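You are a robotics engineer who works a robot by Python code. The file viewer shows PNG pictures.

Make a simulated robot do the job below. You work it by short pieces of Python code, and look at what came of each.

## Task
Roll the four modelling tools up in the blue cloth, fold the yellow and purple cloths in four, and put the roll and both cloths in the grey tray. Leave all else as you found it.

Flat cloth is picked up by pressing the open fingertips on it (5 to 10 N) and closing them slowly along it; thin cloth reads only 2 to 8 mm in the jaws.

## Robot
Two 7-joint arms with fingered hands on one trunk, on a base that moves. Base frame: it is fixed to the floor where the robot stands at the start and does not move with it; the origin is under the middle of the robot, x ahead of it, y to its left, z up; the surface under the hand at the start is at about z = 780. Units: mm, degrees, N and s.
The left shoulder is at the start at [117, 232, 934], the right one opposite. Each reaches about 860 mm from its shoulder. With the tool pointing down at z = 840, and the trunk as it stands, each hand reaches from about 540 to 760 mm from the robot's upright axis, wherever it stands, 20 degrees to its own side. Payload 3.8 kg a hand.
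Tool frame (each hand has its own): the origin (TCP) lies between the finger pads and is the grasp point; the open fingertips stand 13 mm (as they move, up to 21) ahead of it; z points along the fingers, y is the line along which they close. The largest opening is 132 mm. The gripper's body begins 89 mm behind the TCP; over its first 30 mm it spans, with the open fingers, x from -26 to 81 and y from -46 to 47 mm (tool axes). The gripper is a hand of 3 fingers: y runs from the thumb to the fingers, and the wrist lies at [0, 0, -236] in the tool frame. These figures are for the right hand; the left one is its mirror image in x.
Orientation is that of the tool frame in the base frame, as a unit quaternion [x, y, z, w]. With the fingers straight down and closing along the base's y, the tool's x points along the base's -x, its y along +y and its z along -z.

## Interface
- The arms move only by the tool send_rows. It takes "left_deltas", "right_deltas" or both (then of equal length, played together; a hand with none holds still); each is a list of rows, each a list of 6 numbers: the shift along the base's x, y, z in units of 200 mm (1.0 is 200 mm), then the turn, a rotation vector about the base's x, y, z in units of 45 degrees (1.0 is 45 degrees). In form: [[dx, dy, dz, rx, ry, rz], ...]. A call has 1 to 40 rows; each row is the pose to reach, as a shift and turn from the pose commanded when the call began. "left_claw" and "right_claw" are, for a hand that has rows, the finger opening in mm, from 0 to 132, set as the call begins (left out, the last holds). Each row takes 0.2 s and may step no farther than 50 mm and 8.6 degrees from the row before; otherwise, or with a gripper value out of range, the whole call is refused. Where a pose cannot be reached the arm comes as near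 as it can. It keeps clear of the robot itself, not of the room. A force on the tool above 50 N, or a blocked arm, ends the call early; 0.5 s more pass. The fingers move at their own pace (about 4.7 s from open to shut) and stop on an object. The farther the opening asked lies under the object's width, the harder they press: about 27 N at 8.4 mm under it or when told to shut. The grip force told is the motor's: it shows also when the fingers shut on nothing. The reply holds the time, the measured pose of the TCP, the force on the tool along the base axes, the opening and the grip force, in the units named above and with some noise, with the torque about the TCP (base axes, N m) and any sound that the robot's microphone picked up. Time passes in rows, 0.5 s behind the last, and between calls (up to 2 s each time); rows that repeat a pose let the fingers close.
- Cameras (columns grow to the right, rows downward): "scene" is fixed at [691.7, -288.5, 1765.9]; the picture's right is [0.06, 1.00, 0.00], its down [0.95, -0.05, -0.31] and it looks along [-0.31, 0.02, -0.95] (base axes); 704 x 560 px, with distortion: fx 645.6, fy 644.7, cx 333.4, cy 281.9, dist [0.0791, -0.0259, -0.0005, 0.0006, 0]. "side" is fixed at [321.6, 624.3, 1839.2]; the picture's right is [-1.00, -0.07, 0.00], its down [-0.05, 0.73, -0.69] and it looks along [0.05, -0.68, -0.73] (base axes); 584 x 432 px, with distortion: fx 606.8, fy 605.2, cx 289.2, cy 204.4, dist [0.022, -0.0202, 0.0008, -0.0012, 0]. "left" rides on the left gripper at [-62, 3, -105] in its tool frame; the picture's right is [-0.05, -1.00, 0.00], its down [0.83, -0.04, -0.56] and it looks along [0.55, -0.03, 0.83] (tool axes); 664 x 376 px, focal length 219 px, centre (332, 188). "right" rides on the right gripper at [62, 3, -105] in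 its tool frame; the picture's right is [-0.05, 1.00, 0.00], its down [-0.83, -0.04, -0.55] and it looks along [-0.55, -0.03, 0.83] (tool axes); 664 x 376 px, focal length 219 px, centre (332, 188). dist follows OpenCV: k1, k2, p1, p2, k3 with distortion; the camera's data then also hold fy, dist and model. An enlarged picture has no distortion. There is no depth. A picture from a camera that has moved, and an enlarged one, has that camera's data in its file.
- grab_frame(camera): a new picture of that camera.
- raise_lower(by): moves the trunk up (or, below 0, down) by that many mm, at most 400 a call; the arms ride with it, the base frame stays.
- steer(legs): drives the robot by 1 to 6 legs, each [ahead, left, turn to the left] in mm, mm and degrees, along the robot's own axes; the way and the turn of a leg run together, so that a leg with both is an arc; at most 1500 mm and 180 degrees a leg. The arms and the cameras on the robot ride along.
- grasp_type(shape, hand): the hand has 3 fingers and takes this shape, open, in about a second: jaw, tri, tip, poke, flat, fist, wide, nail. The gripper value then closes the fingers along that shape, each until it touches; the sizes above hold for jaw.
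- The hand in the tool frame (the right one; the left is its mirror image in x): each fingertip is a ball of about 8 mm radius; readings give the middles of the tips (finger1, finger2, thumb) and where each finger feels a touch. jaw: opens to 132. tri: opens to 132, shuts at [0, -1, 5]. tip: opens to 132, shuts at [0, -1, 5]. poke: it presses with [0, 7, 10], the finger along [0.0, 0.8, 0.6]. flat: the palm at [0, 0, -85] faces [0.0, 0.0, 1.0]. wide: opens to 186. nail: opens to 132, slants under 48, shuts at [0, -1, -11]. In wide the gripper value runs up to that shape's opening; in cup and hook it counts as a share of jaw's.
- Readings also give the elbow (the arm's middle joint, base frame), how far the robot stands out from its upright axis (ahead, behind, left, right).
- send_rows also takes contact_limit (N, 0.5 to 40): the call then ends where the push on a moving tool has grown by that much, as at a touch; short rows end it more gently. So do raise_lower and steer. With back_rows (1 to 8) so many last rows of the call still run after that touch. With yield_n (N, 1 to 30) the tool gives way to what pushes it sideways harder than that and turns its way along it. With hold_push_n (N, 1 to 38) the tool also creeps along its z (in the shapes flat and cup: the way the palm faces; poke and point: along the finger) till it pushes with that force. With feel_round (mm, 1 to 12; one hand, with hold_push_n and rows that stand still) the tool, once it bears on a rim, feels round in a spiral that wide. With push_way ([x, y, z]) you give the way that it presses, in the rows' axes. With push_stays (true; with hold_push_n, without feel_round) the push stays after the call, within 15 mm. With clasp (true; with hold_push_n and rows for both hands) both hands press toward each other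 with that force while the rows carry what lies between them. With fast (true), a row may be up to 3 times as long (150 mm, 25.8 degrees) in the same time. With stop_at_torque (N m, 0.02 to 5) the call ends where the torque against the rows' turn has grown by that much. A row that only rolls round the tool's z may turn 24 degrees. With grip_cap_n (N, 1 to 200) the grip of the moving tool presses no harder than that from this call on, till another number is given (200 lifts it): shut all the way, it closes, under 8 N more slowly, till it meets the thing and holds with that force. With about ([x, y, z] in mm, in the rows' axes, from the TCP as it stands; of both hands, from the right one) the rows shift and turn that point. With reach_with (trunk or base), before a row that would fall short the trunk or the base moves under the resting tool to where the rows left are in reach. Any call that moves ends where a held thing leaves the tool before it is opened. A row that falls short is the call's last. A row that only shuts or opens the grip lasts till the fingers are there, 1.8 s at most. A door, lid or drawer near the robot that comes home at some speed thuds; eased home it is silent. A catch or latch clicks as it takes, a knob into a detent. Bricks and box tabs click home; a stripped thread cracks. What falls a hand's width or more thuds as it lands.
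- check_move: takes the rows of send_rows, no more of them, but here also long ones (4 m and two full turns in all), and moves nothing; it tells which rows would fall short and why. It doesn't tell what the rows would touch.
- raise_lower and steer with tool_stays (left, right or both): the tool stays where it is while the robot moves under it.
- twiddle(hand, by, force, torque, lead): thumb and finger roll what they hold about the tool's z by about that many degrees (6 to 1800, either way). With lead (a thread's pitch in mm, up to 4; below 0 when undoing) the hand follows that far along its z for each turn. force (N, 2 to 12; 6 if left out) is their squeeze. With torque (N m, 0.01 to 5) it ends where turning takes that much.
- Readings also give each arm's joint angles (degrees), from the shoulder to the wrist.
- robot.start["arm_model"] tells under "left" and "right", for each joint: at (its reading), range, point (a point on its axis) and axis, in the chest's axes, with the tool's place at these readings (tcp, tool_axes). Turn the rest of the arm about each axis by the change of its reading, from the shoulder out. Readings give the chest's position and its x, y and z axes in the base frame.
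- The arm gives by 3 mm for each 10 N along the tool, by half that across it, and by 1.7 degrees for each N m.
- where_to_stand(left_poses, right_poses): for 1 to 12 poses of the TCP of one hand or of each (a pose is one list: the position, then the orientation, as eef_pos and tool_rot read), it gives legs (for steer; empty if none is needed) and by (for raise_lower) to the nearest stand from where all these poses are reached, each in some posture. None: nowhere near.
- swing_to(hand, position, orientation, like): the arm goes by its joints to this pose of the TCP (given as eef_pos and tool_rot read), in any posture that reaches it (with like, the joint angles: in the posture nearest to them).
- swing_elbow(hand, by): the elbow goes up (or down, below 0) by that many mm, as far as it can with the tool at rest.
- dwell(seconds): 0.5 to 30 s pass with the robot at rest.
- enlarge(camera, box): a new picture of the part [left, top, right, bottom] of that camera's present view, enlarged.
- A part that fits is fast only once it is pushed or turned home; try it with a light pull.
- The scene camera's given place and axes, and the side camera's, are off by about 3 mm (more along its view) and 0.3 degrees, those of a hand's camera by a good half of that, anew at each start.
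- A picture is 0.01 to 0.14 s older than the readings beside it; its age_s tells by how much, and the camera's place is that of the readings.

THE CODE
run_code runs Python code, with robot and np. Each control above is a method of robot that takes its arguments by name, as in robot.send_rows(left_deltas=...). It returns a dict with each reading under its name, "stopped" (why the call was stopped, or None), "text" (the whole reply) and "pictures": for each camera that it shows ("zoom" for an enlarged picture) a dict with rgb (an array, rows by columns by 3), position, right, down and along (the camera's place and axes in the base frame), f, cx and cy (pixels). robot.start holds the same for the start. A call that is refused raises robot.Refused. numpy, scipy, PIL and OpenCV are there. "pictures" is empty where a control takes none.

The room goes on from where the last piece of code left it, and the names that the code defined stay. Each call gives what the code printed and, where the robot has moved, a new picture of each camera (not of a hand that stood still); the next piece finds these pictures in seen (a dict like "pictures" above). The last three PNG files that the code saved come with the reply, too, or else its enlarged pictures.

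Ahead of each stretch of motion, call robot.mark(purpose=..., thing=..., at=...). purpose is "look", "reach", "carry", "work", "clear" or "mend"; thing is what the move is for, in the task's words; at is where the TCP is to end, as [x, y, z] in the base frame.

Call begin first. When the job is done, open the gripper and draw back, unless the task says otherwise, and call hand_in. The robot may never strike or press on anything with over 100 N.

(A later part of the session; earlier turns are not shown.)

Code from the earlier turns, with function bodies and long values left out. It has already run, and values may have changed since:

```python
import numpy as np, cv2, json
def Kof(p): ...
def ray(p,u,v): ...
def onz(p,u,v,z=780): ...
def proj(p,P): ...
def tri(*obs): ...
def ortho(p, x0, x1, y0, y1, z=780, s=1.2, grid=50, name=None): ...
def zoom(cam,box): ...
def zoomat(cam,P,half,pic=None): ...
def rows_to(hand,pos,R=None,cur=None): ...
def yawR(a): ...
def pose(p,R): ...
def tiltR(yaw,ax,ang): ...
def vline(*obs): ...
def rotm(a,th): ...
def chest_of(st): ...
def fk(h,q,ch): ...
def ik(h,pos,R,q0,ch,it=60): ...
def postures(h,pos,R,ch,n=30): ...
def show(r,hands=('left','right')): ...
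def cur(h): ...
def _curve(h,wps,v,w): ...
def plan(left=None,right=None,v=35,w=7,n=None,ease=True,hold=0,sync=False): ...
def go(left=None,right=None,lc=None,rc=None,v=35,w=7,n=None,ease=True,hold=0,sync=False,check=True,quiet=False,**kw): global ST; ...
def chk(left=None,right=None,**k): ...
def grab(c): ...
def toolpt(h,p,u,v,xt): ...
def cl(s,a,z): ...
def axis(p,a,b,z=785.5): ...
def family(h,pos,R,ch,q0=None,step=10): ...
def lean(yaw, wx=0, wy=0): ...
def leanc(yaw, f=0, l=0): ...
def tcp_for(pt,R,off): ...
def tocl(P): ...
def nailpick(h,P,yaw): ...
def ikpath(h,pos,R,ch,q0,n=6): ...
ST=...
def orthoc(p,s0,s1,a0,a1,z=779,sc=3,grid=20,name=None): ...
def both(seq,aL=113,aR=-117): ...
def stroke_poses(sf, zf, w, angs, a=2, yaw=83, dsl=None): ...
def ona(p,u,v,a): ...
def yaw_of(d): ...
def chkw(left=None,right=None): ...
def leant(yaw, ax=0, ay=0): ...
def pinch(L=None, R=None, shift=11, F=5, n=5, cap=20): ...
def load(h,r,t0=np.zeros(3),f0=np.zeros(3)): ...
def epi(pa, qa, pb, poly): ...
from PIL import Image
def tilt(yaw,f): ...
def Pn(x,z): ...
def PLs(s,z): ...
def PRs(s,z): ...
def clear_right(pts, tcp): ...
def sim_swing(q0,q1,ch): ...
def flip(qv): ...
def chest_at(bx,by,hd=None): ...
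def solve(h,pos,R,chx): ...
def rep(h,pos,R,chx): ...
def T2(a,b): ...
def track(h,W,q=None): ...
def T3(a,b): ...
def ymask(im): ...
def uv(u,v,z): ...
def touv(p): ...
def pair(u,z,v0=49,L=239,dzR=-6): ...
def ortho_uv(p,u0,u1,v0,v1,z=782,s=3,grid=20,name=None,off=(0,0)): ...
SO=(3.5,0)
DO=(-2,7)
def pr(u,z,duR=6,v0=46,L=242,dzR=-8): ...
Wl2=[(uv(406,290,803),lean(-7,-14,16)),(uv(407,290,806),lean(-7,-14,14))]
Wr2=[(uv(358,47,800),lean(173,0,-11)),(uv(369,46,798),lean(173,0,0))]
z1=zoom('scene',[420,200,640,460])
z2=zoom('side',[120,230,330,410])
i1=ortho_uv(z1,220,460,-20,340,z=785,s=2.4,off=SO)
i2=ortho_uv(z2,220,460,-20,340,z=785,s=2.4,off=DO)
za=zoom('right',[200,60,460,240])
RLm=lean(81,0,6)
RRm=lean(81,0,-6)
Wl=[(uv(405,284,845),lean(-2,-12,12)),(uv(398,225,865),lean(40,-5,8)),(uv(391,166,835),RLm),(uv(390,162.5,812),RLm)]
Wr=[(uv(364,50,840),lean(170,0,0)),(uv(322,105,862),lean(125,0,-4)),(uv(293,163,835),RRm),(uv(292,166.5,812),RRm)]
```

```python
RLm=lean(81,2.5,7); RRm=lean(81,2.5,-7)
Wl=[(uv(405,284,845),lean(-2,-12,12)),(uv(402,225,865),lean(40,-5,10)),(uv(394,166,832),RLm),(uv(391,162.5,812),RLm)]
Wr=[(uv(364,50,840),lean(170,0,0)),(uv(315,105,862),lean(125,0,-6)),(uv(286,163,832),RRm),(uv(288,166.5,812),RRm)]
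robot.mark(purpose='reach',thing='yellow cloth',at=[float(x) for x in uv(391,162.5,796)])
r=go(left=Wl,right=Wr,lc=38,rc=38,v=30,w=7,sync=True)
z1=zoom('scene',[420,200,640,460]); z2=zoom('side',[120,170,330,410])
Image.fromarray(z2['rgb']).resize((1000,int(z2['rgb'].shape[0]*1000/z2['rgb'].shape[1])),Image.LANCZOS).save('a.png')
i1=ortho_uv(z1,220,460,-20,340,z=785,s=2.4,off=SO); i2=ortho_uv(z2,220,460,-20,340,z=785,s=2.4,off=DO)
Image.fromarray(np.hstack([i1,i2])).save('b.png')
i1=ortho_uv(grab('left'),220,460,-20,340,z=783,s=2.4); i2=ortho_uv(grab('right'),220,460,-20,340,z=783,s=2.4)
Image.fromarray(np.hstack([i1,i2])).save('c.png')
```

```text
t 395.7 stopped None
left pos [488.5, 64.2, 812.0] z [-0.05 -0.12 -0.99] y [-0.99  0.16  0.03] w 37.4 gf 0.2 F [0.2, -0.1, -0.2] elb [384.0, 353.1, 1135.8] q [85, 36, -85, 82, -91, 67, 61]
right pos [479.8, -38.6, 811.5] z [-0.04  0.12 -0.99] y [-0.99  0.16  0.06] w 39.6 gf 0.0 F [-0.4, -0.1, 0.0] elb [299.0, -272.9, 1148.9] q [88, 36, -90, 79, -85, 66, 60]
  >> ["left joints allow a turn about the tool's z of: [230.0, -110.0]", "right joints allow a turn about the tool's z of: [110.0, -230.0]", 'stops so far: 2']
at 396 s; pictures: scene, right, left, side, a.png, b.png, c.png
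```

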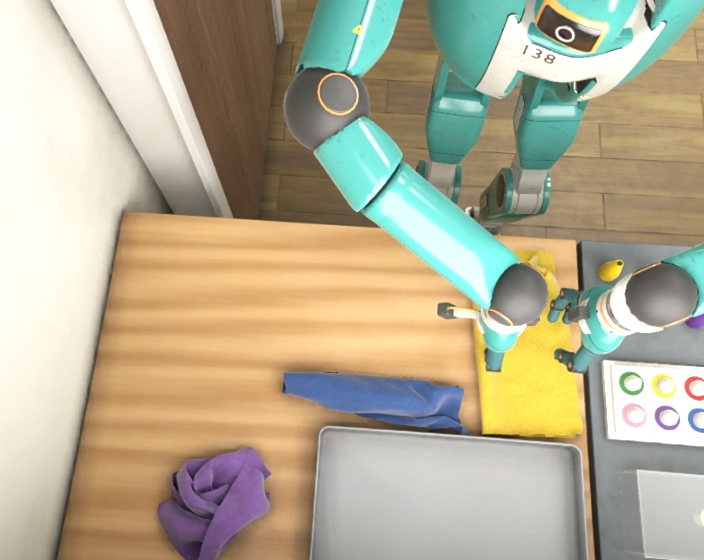

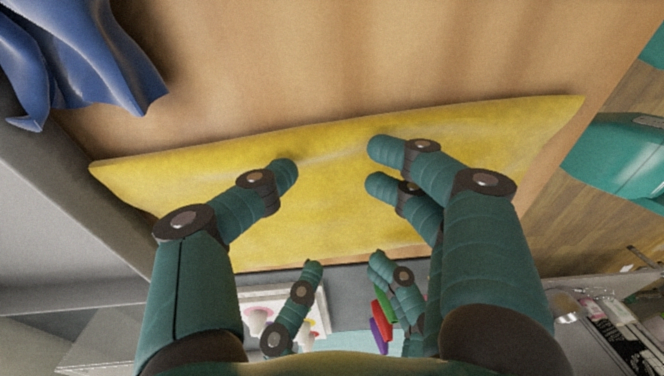

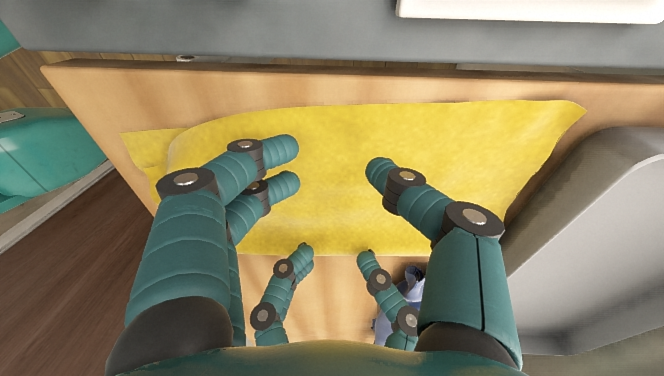

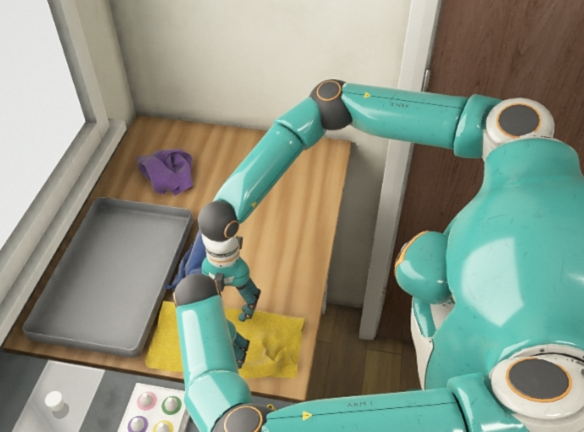

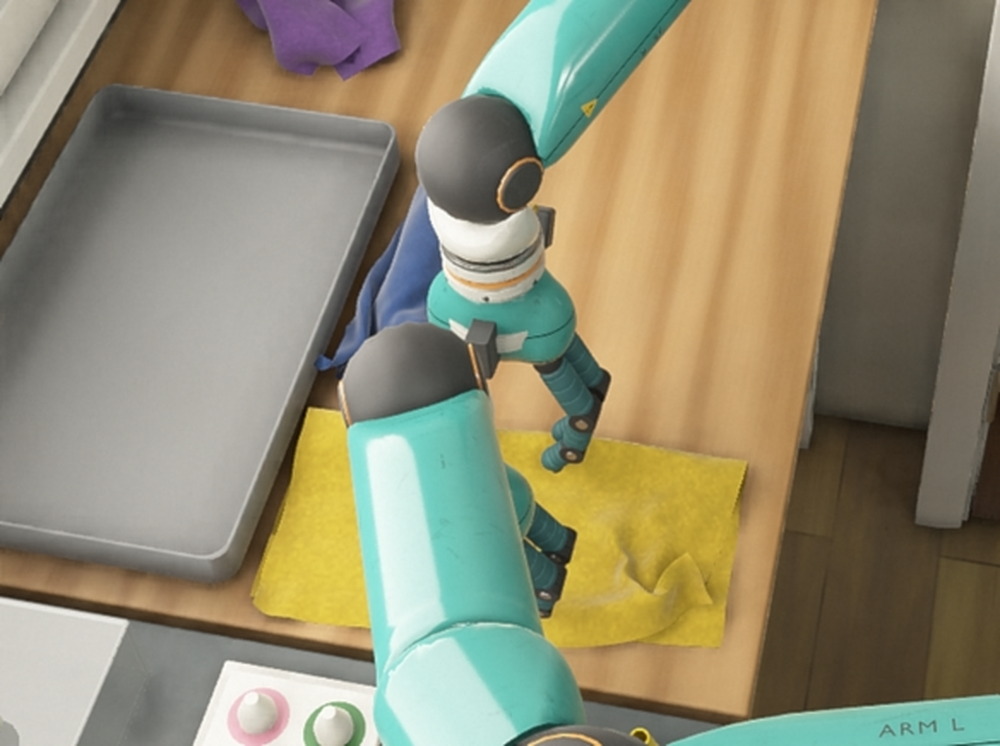

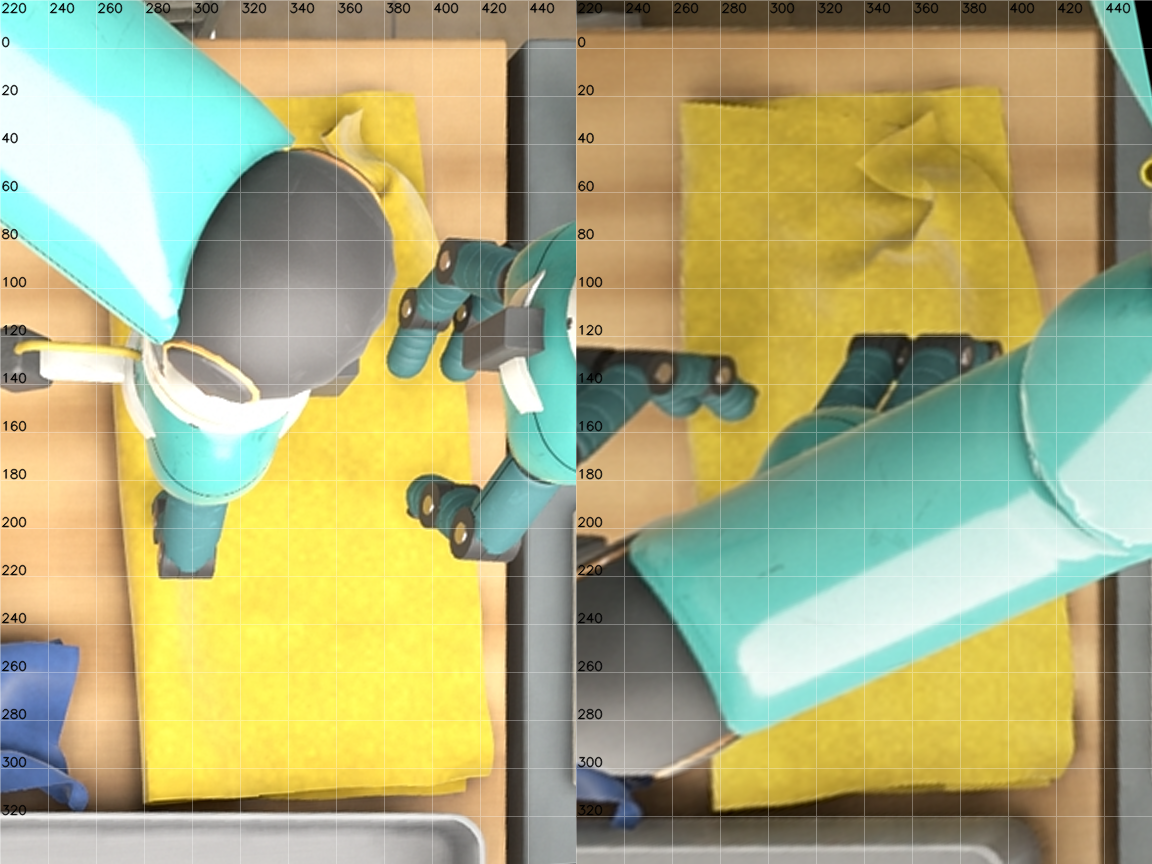

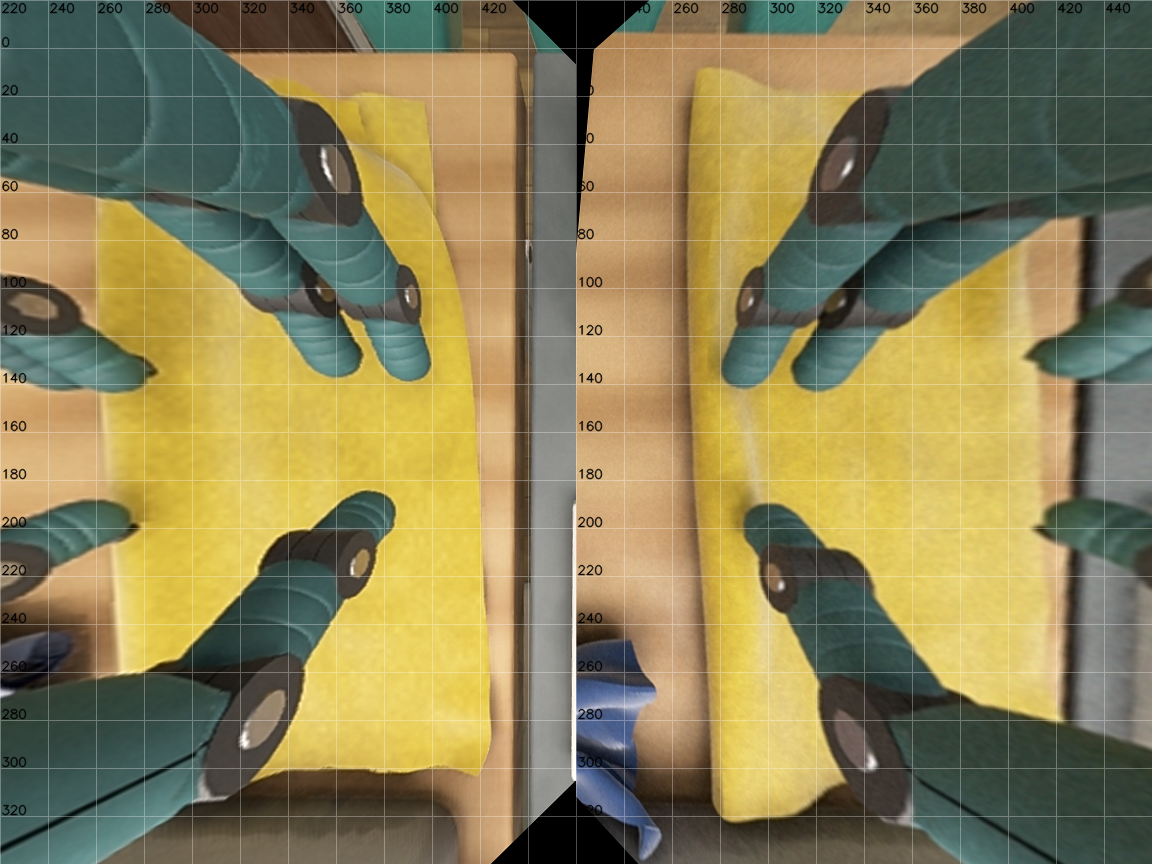

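```python
r=go(left=[(uv(385,163,798),RLm)],right=[(uv(289,166.5,798),RRm)],n=2,ease=False)
Z=[[0,0,0,0,0,0]]
r=robot.send_rows(left_deltas=Z*4,right_deltas=Z*4,hold_push_n=6); ST.update(r); show(r); print(r['text'][-600:])
```

```text
t 396.5 stopped None
left pos [488.1, 57.5, 797.8] z [-0.04 -0.12 -0.99] y [-0.99  0.15  0.03] w 37.4 gf 0.0 F [0.0, 0.1, -0.2] elb [383.0, 345.2, 1128.0] q [84, 34, -86, 80, -92, 66, 62]
right pos [479.9, -37.5, 798.9] z [-0.04  0.12 -0.99] y [-0.99  0.16  0.06] w 39.6 gf 0.1 F [-0.4, -0.2, 0.2] elb [299.0, -270.1, 1142.0] q [86, 35, -90, 78, -86, 65, 60]
  >> ["left joints allow a turn about the tool's z of: [230.0, -110.0]", "right joints allow a turn about the tool's z of: [110.0, -230.0]", 'stops so far: 2']
t 397.5 stopped None
left pos [487.5, 56.6, 793.0] z [-0.04 -0.12 -0.99] y [-0.99  0.16  0.03] w 38.2 gf 0.1 F [-0.4, 1.8, 9.3] elb [383.0, 342.1, 1123.9] q [84, 33, -86, 79, -92, 66, 61]
right pos [480.4, -37.6, 795.4] z [-0.03  0.12 -0.99] y [-0.99  0.15  0.05] w 38.5 gf 0.0 F [0.4, -1.5, 7.4] elb [298.0, -268.9, 1139.0] q [86, 35, -90, 77, -86, 64, 59]
 [[11.8, 26.8, 4.8], [-12.3, 26.9, 4.8], [0.2, -28.6, 3.9]]
right_touch: [-, -, [4.8, -31.7, 14.8]]
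right_joint angles: [86.0, 35.1, -90.1, 77.4, -86.2, 64.3, 59.1]
right_elbow: [298.0, -268.9, 1139.0]
left joints allow a turn about the tool's z of: [230.0, -110.0]
right joints allow a turn about the tool's z of: [110.0, -230.0]
trunk travel left (down, up): [-474.0, 8.0]
robot x, y, heading: [0.8, 88.9, -8.1]
stands out: [560.0, 280.0, 380.0, 390.0]
chest position: [-9.9, 89.2, 1177.8]
chest axes: [[0.978, -0.1371, -0.1575], [0.1388, 0.9903, -0.0001], [0.156, -0.0218, 0.9875]]
stops so far: 2
at 398 s; pictures: scene, right, left, side
```

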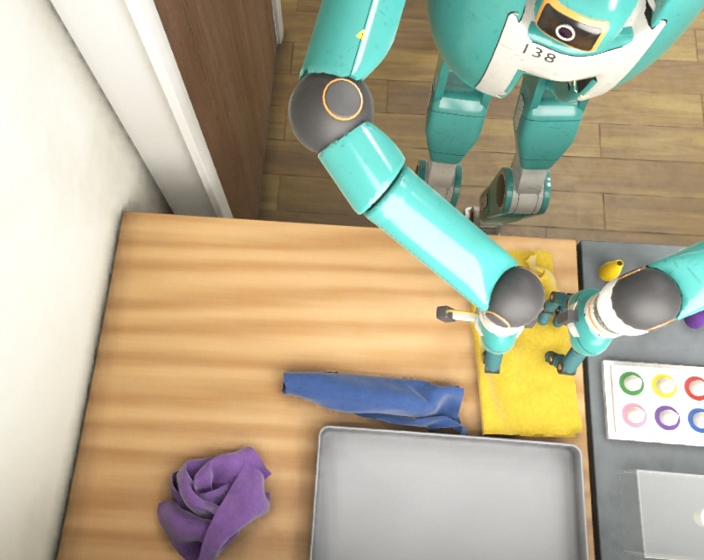

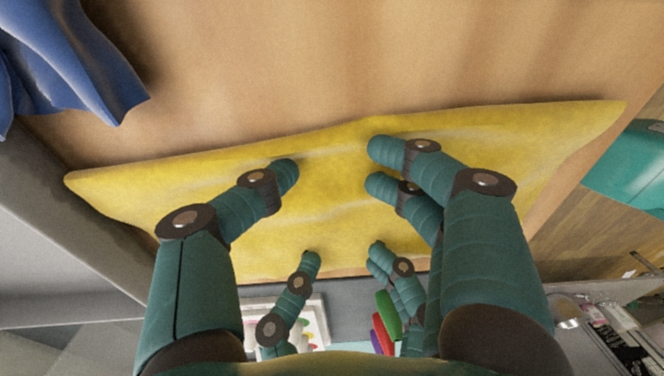

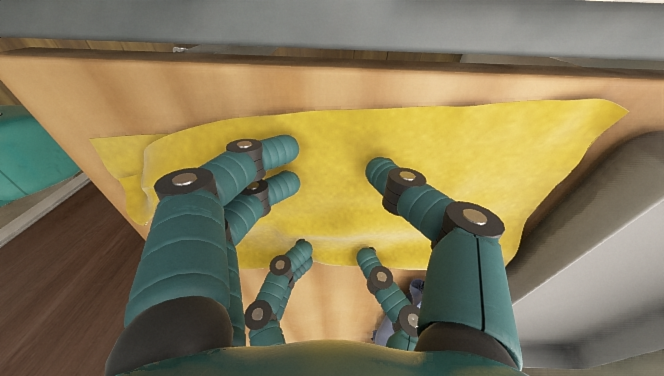

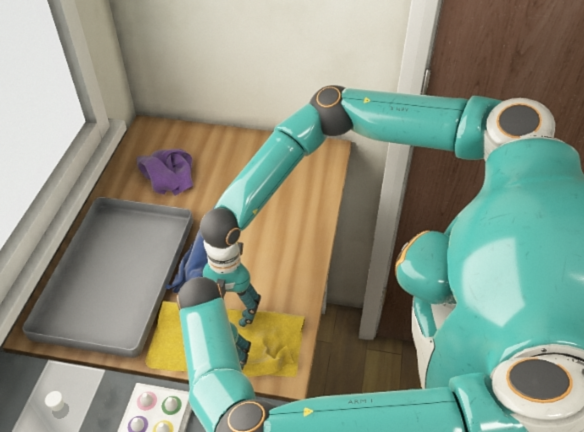

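```python
for k in ('left_touch','left_torque','left_wrist_force','right_touch','right_torque','right_wrist_force','left_fingertips','right_fingertips'): print(k,ST[k])
for h in('left','right'):
    p,R=cur(h); print(h,[(p+R.apply(t)).round(1).tolist() for t in ST[h+'_fingertips']])
```

```text
left_touch [[-16.8, 34.5, 13.6], None, None]
left_torque [0.11, 0.0, 0.0]
left_wrist_force [-0.4, 1.8, 9.3]
right_touch [None, None, [4.8, -31.7, 14.8]]
right_torque [-0.01, -0.32, -0.06]
right_wrist_force [0.4, -1.5, 7.4]
left_fingertips [[-11.7, 26.8, 5.6], [11.7, 27.6, 5.0], [-0.3, -28.3, 4.3]]
right_fingertips [[11.8, 26.8, 4.8], [-12.3, 26.9, 4.8], [0.2, -28.6, 3.9]]
left [[462.6, 71.6, 786.7], [458.3, 48.8, 790.2], [515.3, 52.0, 788.0]]
right [[451.9, -44.5, 790.7], [455.6, -20.9, 793.4], [508.5, -41.6, 790.0]]
at 398 s; pictures: none, as the robot has not moved
```

```python
robot.mark(purpose='work',thing='yellow cloth',at=[float(x) for x in cur('left')[0]])
L=[[0,0,0,0,0.5/45,0]]*2; Rr=[[0,0,0,0,-1.6/45,0]]*2
r=robot.send_rows(left_deltas=L,right_deltas=Rr,hold_push_n=6); ST.update(r); show(r)
for k in ('left_touch','left_torque','right_touch','right_torque'): print(k,r.get(k))
r=robot.send_rows(left_deltas=Z*10,right_deltas=Z*10,left_claw=0,right_claw=0,hold_push_n=6,grip_cap_n=20); ST.update(r); show(r)
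for k in ('left_touch','left_torque','right_touch','right_torque','left_fingertips','right_fingertips'): print(k,r.get(k))
z2=zoom('side',[120,170,330,410])
Image.fromarray(z2['rgb']).resize((1000,int(z2['rgb'].shape[0]*1000/z2['rgb'].shape[1])),Image.LANCZOS).save('a.png')
za=zoom('right',[200,60,460,300]);zb=zoom('left',[200,60,460,300])
Image.fromarray(np.hstack([za['rgb'],zb['rgb']])).save('b.png')
```

```text
t 398.1 stopped None
left pos [487.3, 56.5, 793.0] z [-0.04 -0.12 -0.99] y [-0.99  0.15  0.02] w 38.2 gf 0.2 F [0.3, 1.3, 6.2] elb [382.9, 343.0, 1124.0] q [84, 33, -86, 79, -92, 66, 61]
right pos [479.2, -37.3, 795.3] z [-0.01  0.12 -0.99] y [-0.99  0.15  0.02] w 37.8 gf 0.1 F [-0.4, -0.7, 6.1] elb [297.1, -272.8, 1141.0] q [86, 36, -91, 80, -88, 63, 62]
left_touch None
left_torque [0.09, 0.04, -0.02]
right_touch [[15.9, 25.7, 13.9], None, None]
right_torque [-0.01, -0.12, -0.05]
t 403.3 stopped None
left pos [487.5, 55.1, 791.7] z [-0.05 -0.12 -0.99] y [-0.99  0.16  0.03] w 2.5 gf 19.9 F [-0.3, -1.2, 6.8] elb [383.1, 340.9, 1123.0] q [84, 33, -86, 78, -92, 66, 61]
right pos [479.7, -35.4, 795.5] z [-0.01  0.12 -0.99] y [-0.99  0.15  0.03] w 0.0 gf 19.8 F [-0.8, 2.6, 7.0] elb [297.9, -272.1, 1140.9] q [86, 36, -90, 80, -88, 63, 61]
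left_touch None
left_torque [0.11, -0.02, 0.0]
right_touch None
right_torque [0.02, -0.06, 0.01]
left_fingertips [[-12.8, 7.5, 2.9], [11.7, 6.4, 4.9], [0.2, -7.7, 2.5]]
right_fingertips [[12.0, 8.3, 4.9], [-12.3, 7.1, 6.1], [0.1, -6.6, 3.7]]
at 403 s; pictures: scene, right, left, side, a.png, b.png
```

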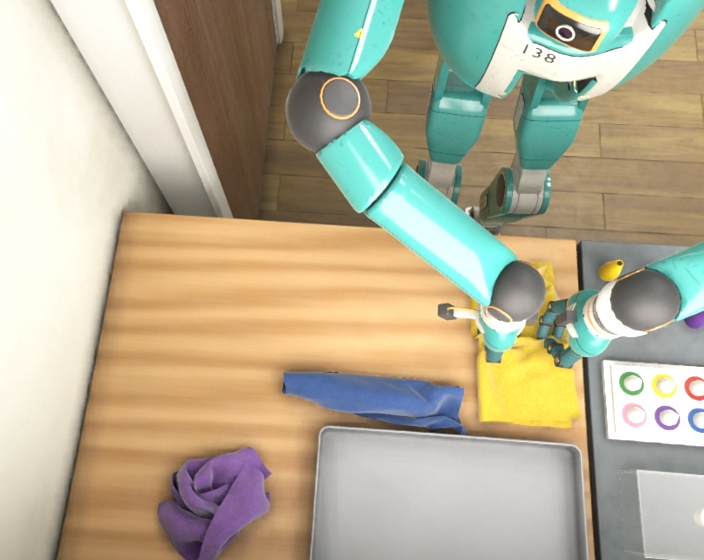

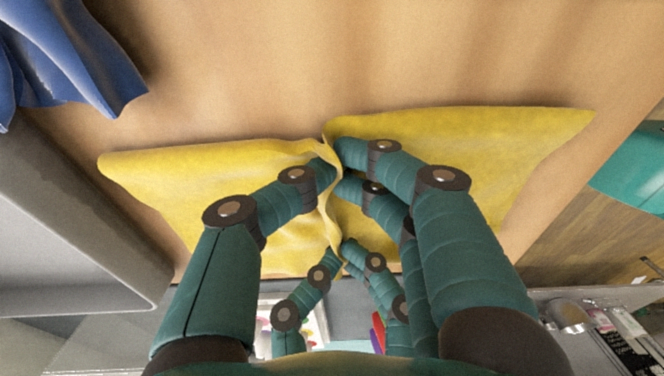

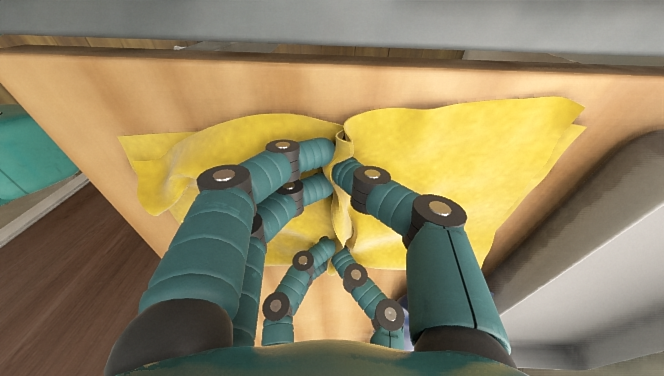

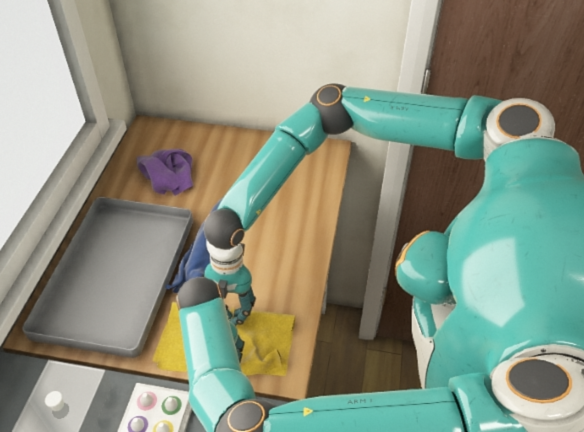

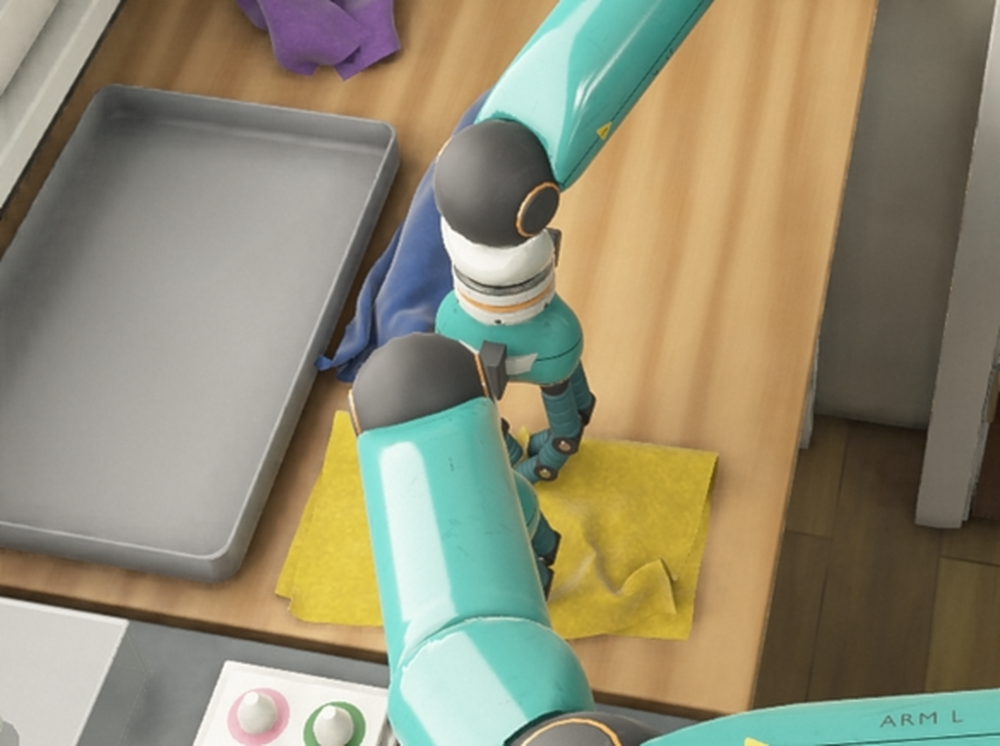

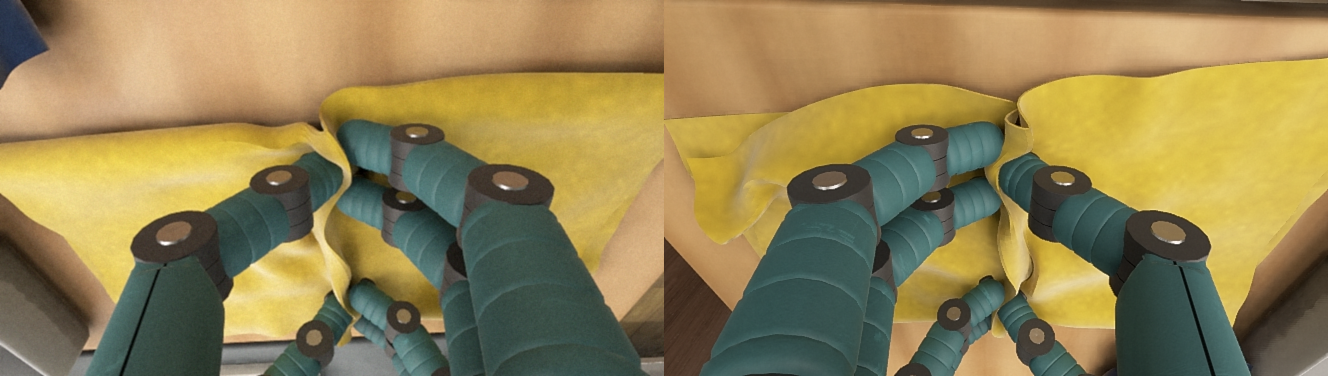

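```python
pL,RLc=cur('left'); pR,RRc=cur('right'); print(touv(pL),touv(pR))
robot.mark(purpose='work',thing='yellow cloth',at=[float(x) for x in uv(385,112,952)])
r=go(left=[(uv(385,160,845),RLc)],right=[(uv(289,164,848),RRc)],v=14,sync=True)
z2=zoom('side',[120,170,330,410])
Image.fromarray(z2['rgb']).resize((1000,int(z2['rgb'].shape[0]*1000/z2['rgb'].shape[1])),Image.LANCZOS).save('a.png')
za=zoom('right',[200,60,460,300]);zb=zoom('left',[200,60,460,300])
Image.fromarray(np.hstack([za['rgb'],zb['rgb']])).save('b.png')
```

```text
[381.8727 162.6627] [291.1373 166.0566]
t 404.7 stopped None
left pos [484.2, 56.0, 841.7] z [-0.05 -0.13 -0.99] y [-0.99  0.16  0.03] w 2.5 gf 19.7 F [-0.3, -6.3, -0.7] elb [385.9, 354.0, 1151.0] q [87, 37, -84, 84, -89, 70, 63]
right pos [476.6, -35.6, 845.4] z [-0.01  0.13 -0.99] y [-0.99  0.15  0.03] w 0.0 gf 20.3 F [-0.2, 5.8, -0.1] elb [296.0, -284.3, 1170.0] q [90, 40, -88, 85, -86, 67, 63]
  >> ["left joints allow a turn about the tool's z of: [230.0, -110.0]", "right joints allow a turn about the tool's z of: [110.0, -230.0]", 'stops so far: 2']
at 405 s; pictures: scene, right, left, side, a.png, b.png
```

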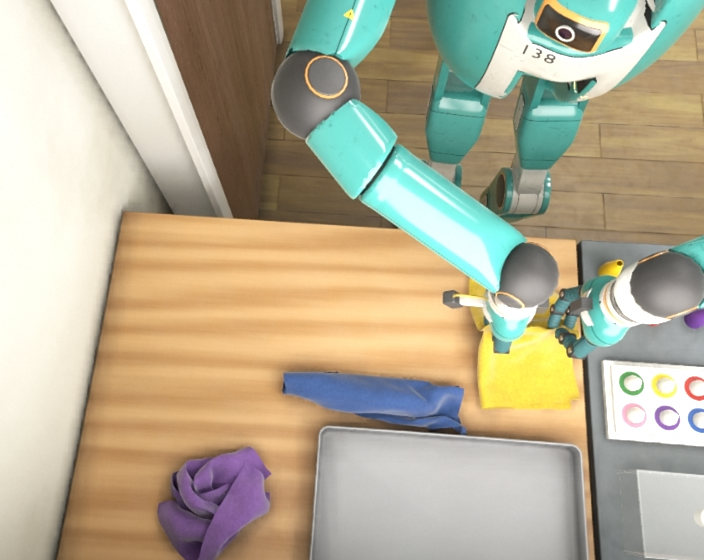

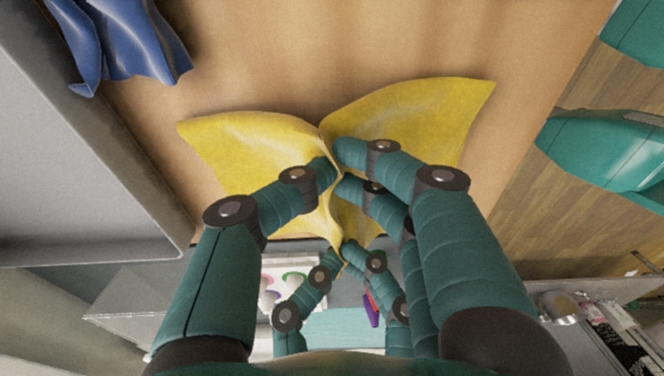

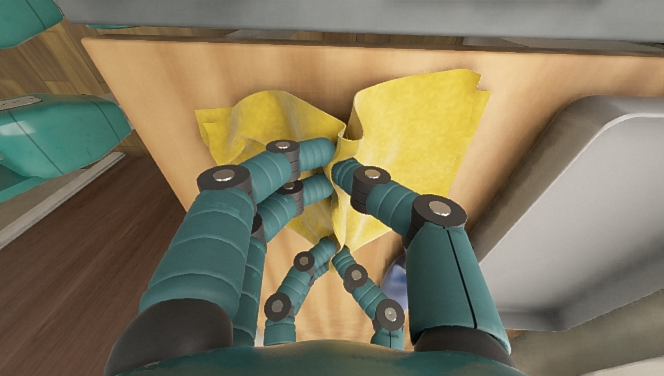

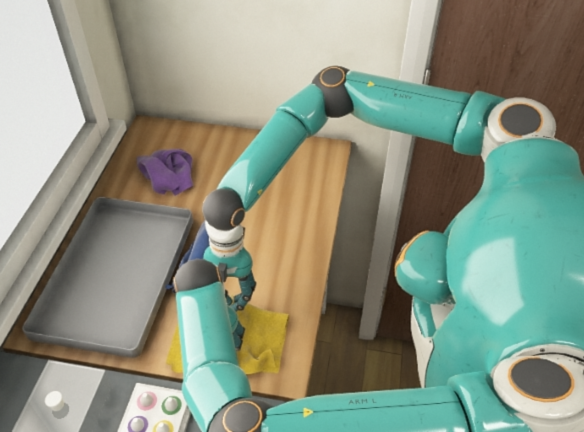

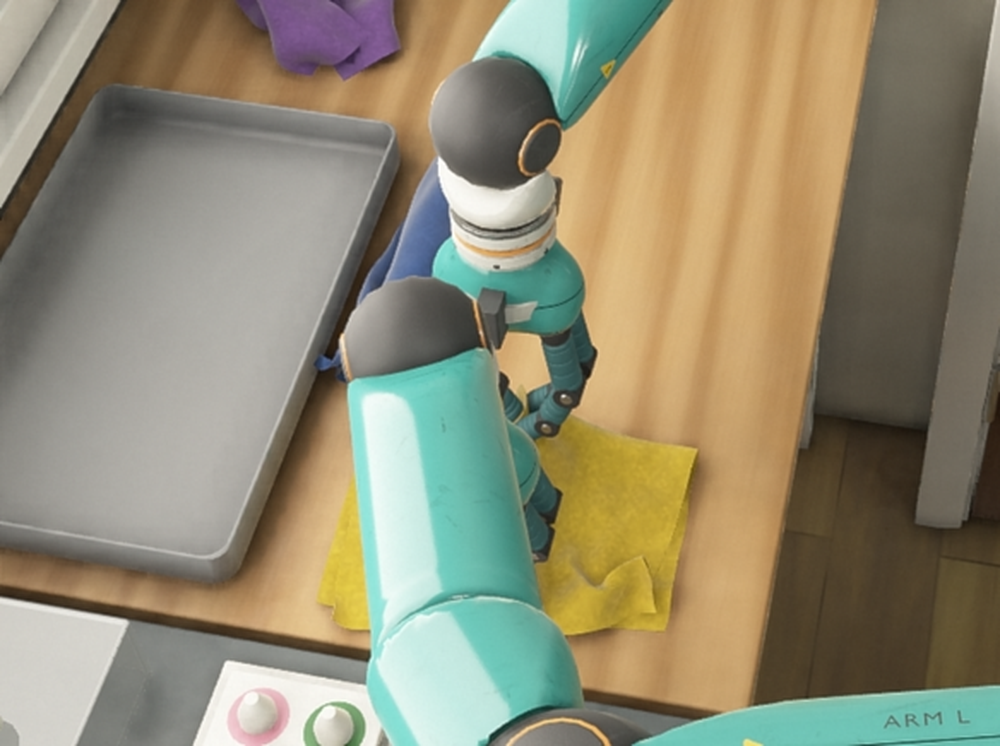

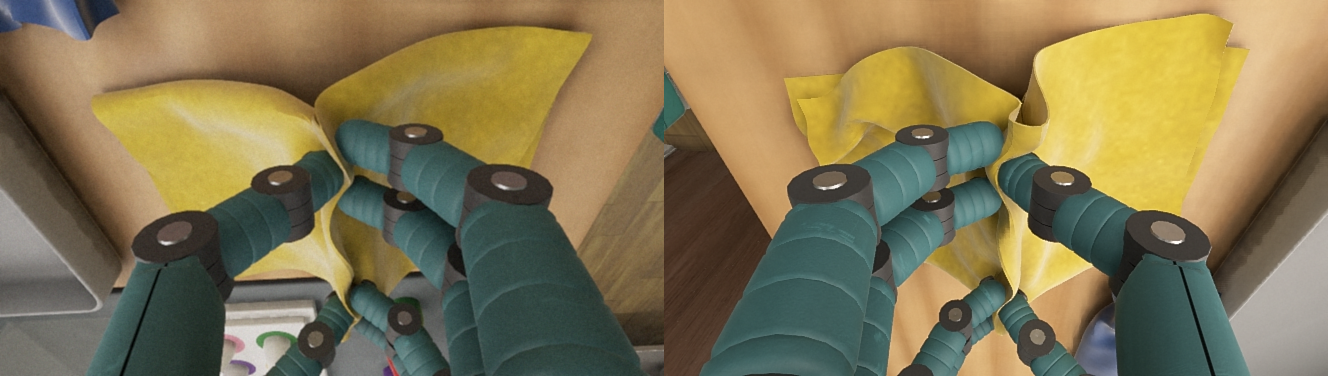

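```python
pL,RLc=cur('left'); pR,RRc=cur('right'); print(touv(pL),touv(pR))
uL,vL=touv(pL); uR,vR=touv(pR)
Wl=[(uv(uL-4,150,890),RLc),(uv(uL-4,128,930),RLc),(uv(uL-4,110,952),RLc)]
Wr=[(uv(uR+4,153,893),RRc),(uv(uR+4,131,933),RRc),(uv(uR+4,113,955),RRc)]
r=go(left=Wl,right=Wr,v=18,sync=True)
z2=zoom('side',[120,170,330,410])
Image.fromarray(z2['rgb']).resize((1000,int(z2['rgb'].shape[0]*1000/z2['rgb'].shape[1])),Image.LANCZOS).save('a.png')
za=zoom('right',[200,60,460,300]);zb=zoom('left',[200,60,460,300])
Image.fromarray(np.hstack([za['rgb'],zb['rgb']])).save('b.png')
z1=zoom('scene',[440,200,640,400]); Image.fromarray(z1['rgb']).save('c.png')
```

```text
[382.3596 159.2784] [290.5576 163.006 ]
t 406.6 stopped None
left pos [436.0, 60.6, 952.0] z [-0.05 -0.13 -0.99] y [-0.99  0.16  0.03] w 2.2 gf 20.2 F [-0.5, -3.3, -0.9] elb [384.0, 381.2, 1214.2] q [96, 45, -78, 100, -83, 77, 74]
right pos [427.3, -28.9, 954.8] z [-0.01  0.12 -0.99] y [-0.99  0.15  0.03] w 0.0 gf 20.1 F [-0.3, 3.3, -0.2] elb [279.0, -312.0, 1235.1] q [99, 48, -83, 102, -80, 74, 73]
  >> ["left joints allow a turn about the tool's z of: [240.0, -100.0]", "right joints allow a turn about the tool's z of: [100.0, -240.0]", 'stops so far: 2']
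at 407 s; pictures: scene, right, left, side, a.png, b.png, c.png
```

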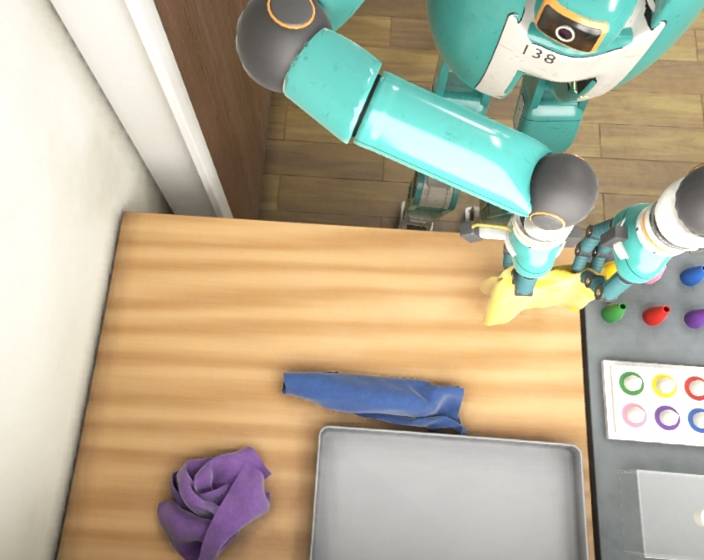

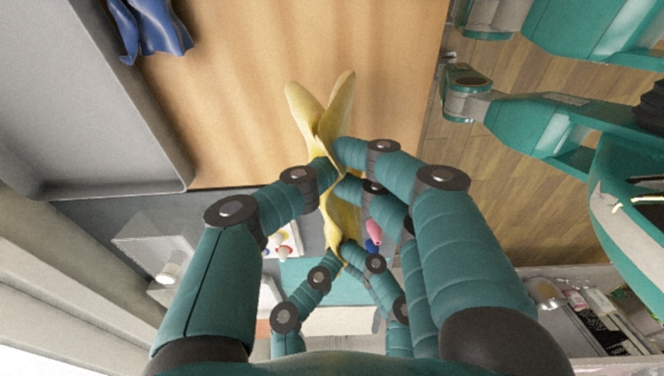

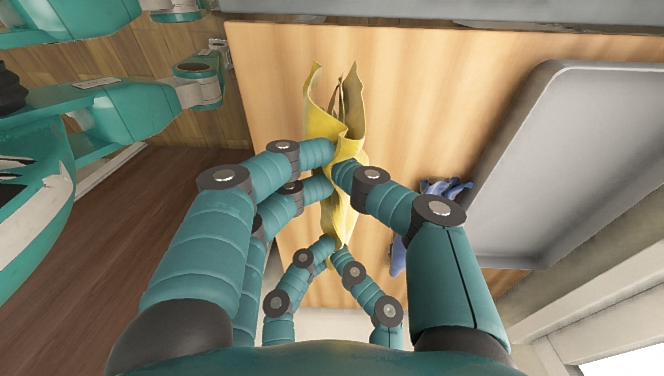

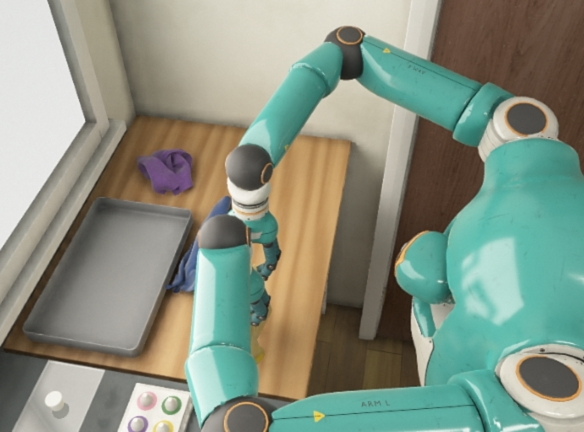

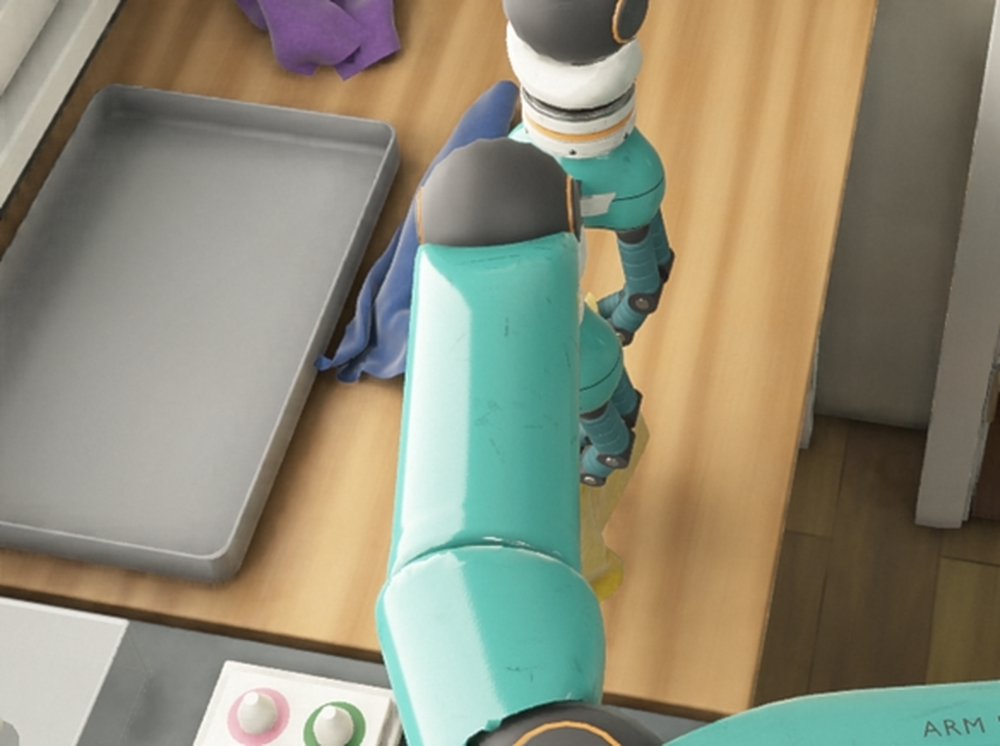

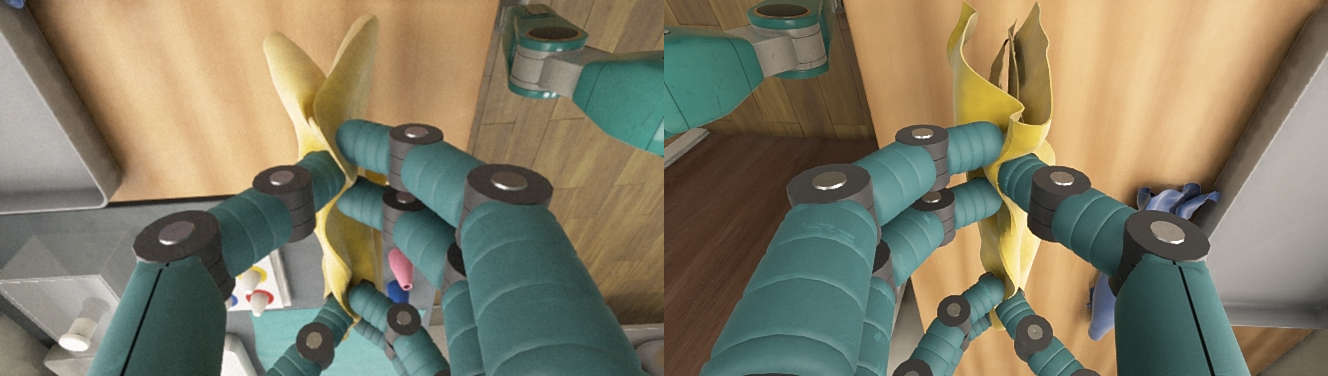

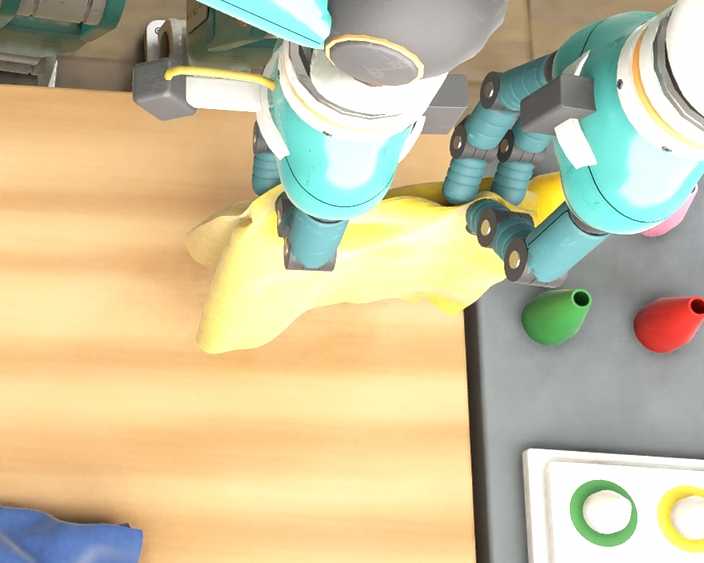

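```python
def rp(X): return touv(X[0]).round(0).tolist(), X[0][2], X[1]
print(rp(tri((z1,203,349),(za,268,35))))
print(rp(tri((z1,187,245),(za,372,16))))
print(rp(tri((z1,455,316),(zb,1037-664,2))))
print(rp(tri((z2,605,598),(zb,1012-664,24))), rp(tri((z2,622,585),(zb,965-664,2))))
print(touv(cur('left')[0]),touv(cur('right')[0]))
```

```text
([278.0, 151.0], np.float64(810.9), [1.4, 1.4])
([280.0, 78.0], np.float64(767.9), [0.3, 0.3])
([411.0, 127.0], np.float64(824.2), [0.1, 0.1])
([735.0, 8.0], np.float64(1663.4), [161.1, 161.1]) ([187.0, -186.0], np.float64(-273.9), [137.8, 137.8])
[380.9942 110.8982] [291.1401 113.2763]
at 407 s; pictures: none, as the robot has not moved
```

```python
path=[(119,930,0),(155,919,-1),(192,903,-3),(225,880,-5),(255,848,-6),(277,816,-7)]
Wl=[(uv(380,v,z),lean(81,2.5+w,7)) for v,z,w in path]
Wr=[(uv(293,v+2.5,z+3),lean(81,1+w,-7)) for v,z,w in path]
if chkw(Wl,Wr):
    robot.mark(purpose='work',thing='yellow cloth',at=[float(x) for x in Wl[-1][0]])
    r=go(left=Wl,right=Wr,v=18,sync=True)
    z2=zoom('side',[120,200,330,410])
    Image.fromarray(z2['rgb']).resize((1000,int(z2['rgb'].shape[0]*1000/z2['rgb'].shape[1])),Image.LANCZOS).save('a.png')
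    za=zoom('right',[150,40,560,300]);zb=zoom('left',[100,40,510,300])
    Image.fromarray(np.hstack([za['rgb'],zb['rgb']])).save('b.png')
    z1=zoom('scene',[440,260,640,460]); Image.fromarray(z1['rgb']).save('c.png')
```

```text
every row is in reach
t 411.2 stopped None
left pos [600.0, 38.9, 815.4] z [ 0.07 -0.12 -0.99] y [-0.98  0.15 -0.09] w 2.2 gf 20.1 F [-0.2, -1.7, -0.4] elb [380.9, 275.9, 1125.1] q [87, 22, -82, 48, -90, 67, 43]
right pos [592.6, -48.3, 818.2] z [ 0.1   0.12 -0.99] y [-0.98  0.16 -0.08] w 0.0 gf 9.2 F [-0.2, 1.7, 0.1] elb [313.9, -211.9, 1131.9] q [88, 25, -85, 49, -85, 65, 42]
  >> ["left joints allow a turn about the tool's z of: [210.0, -130.0]", "right joints allow a turn about the tool's z of: [130.0, -210.0]", 'stops so far: 2']
at 411 s; pictures: scene, right, left, side, a.png, b.png, c.png
```

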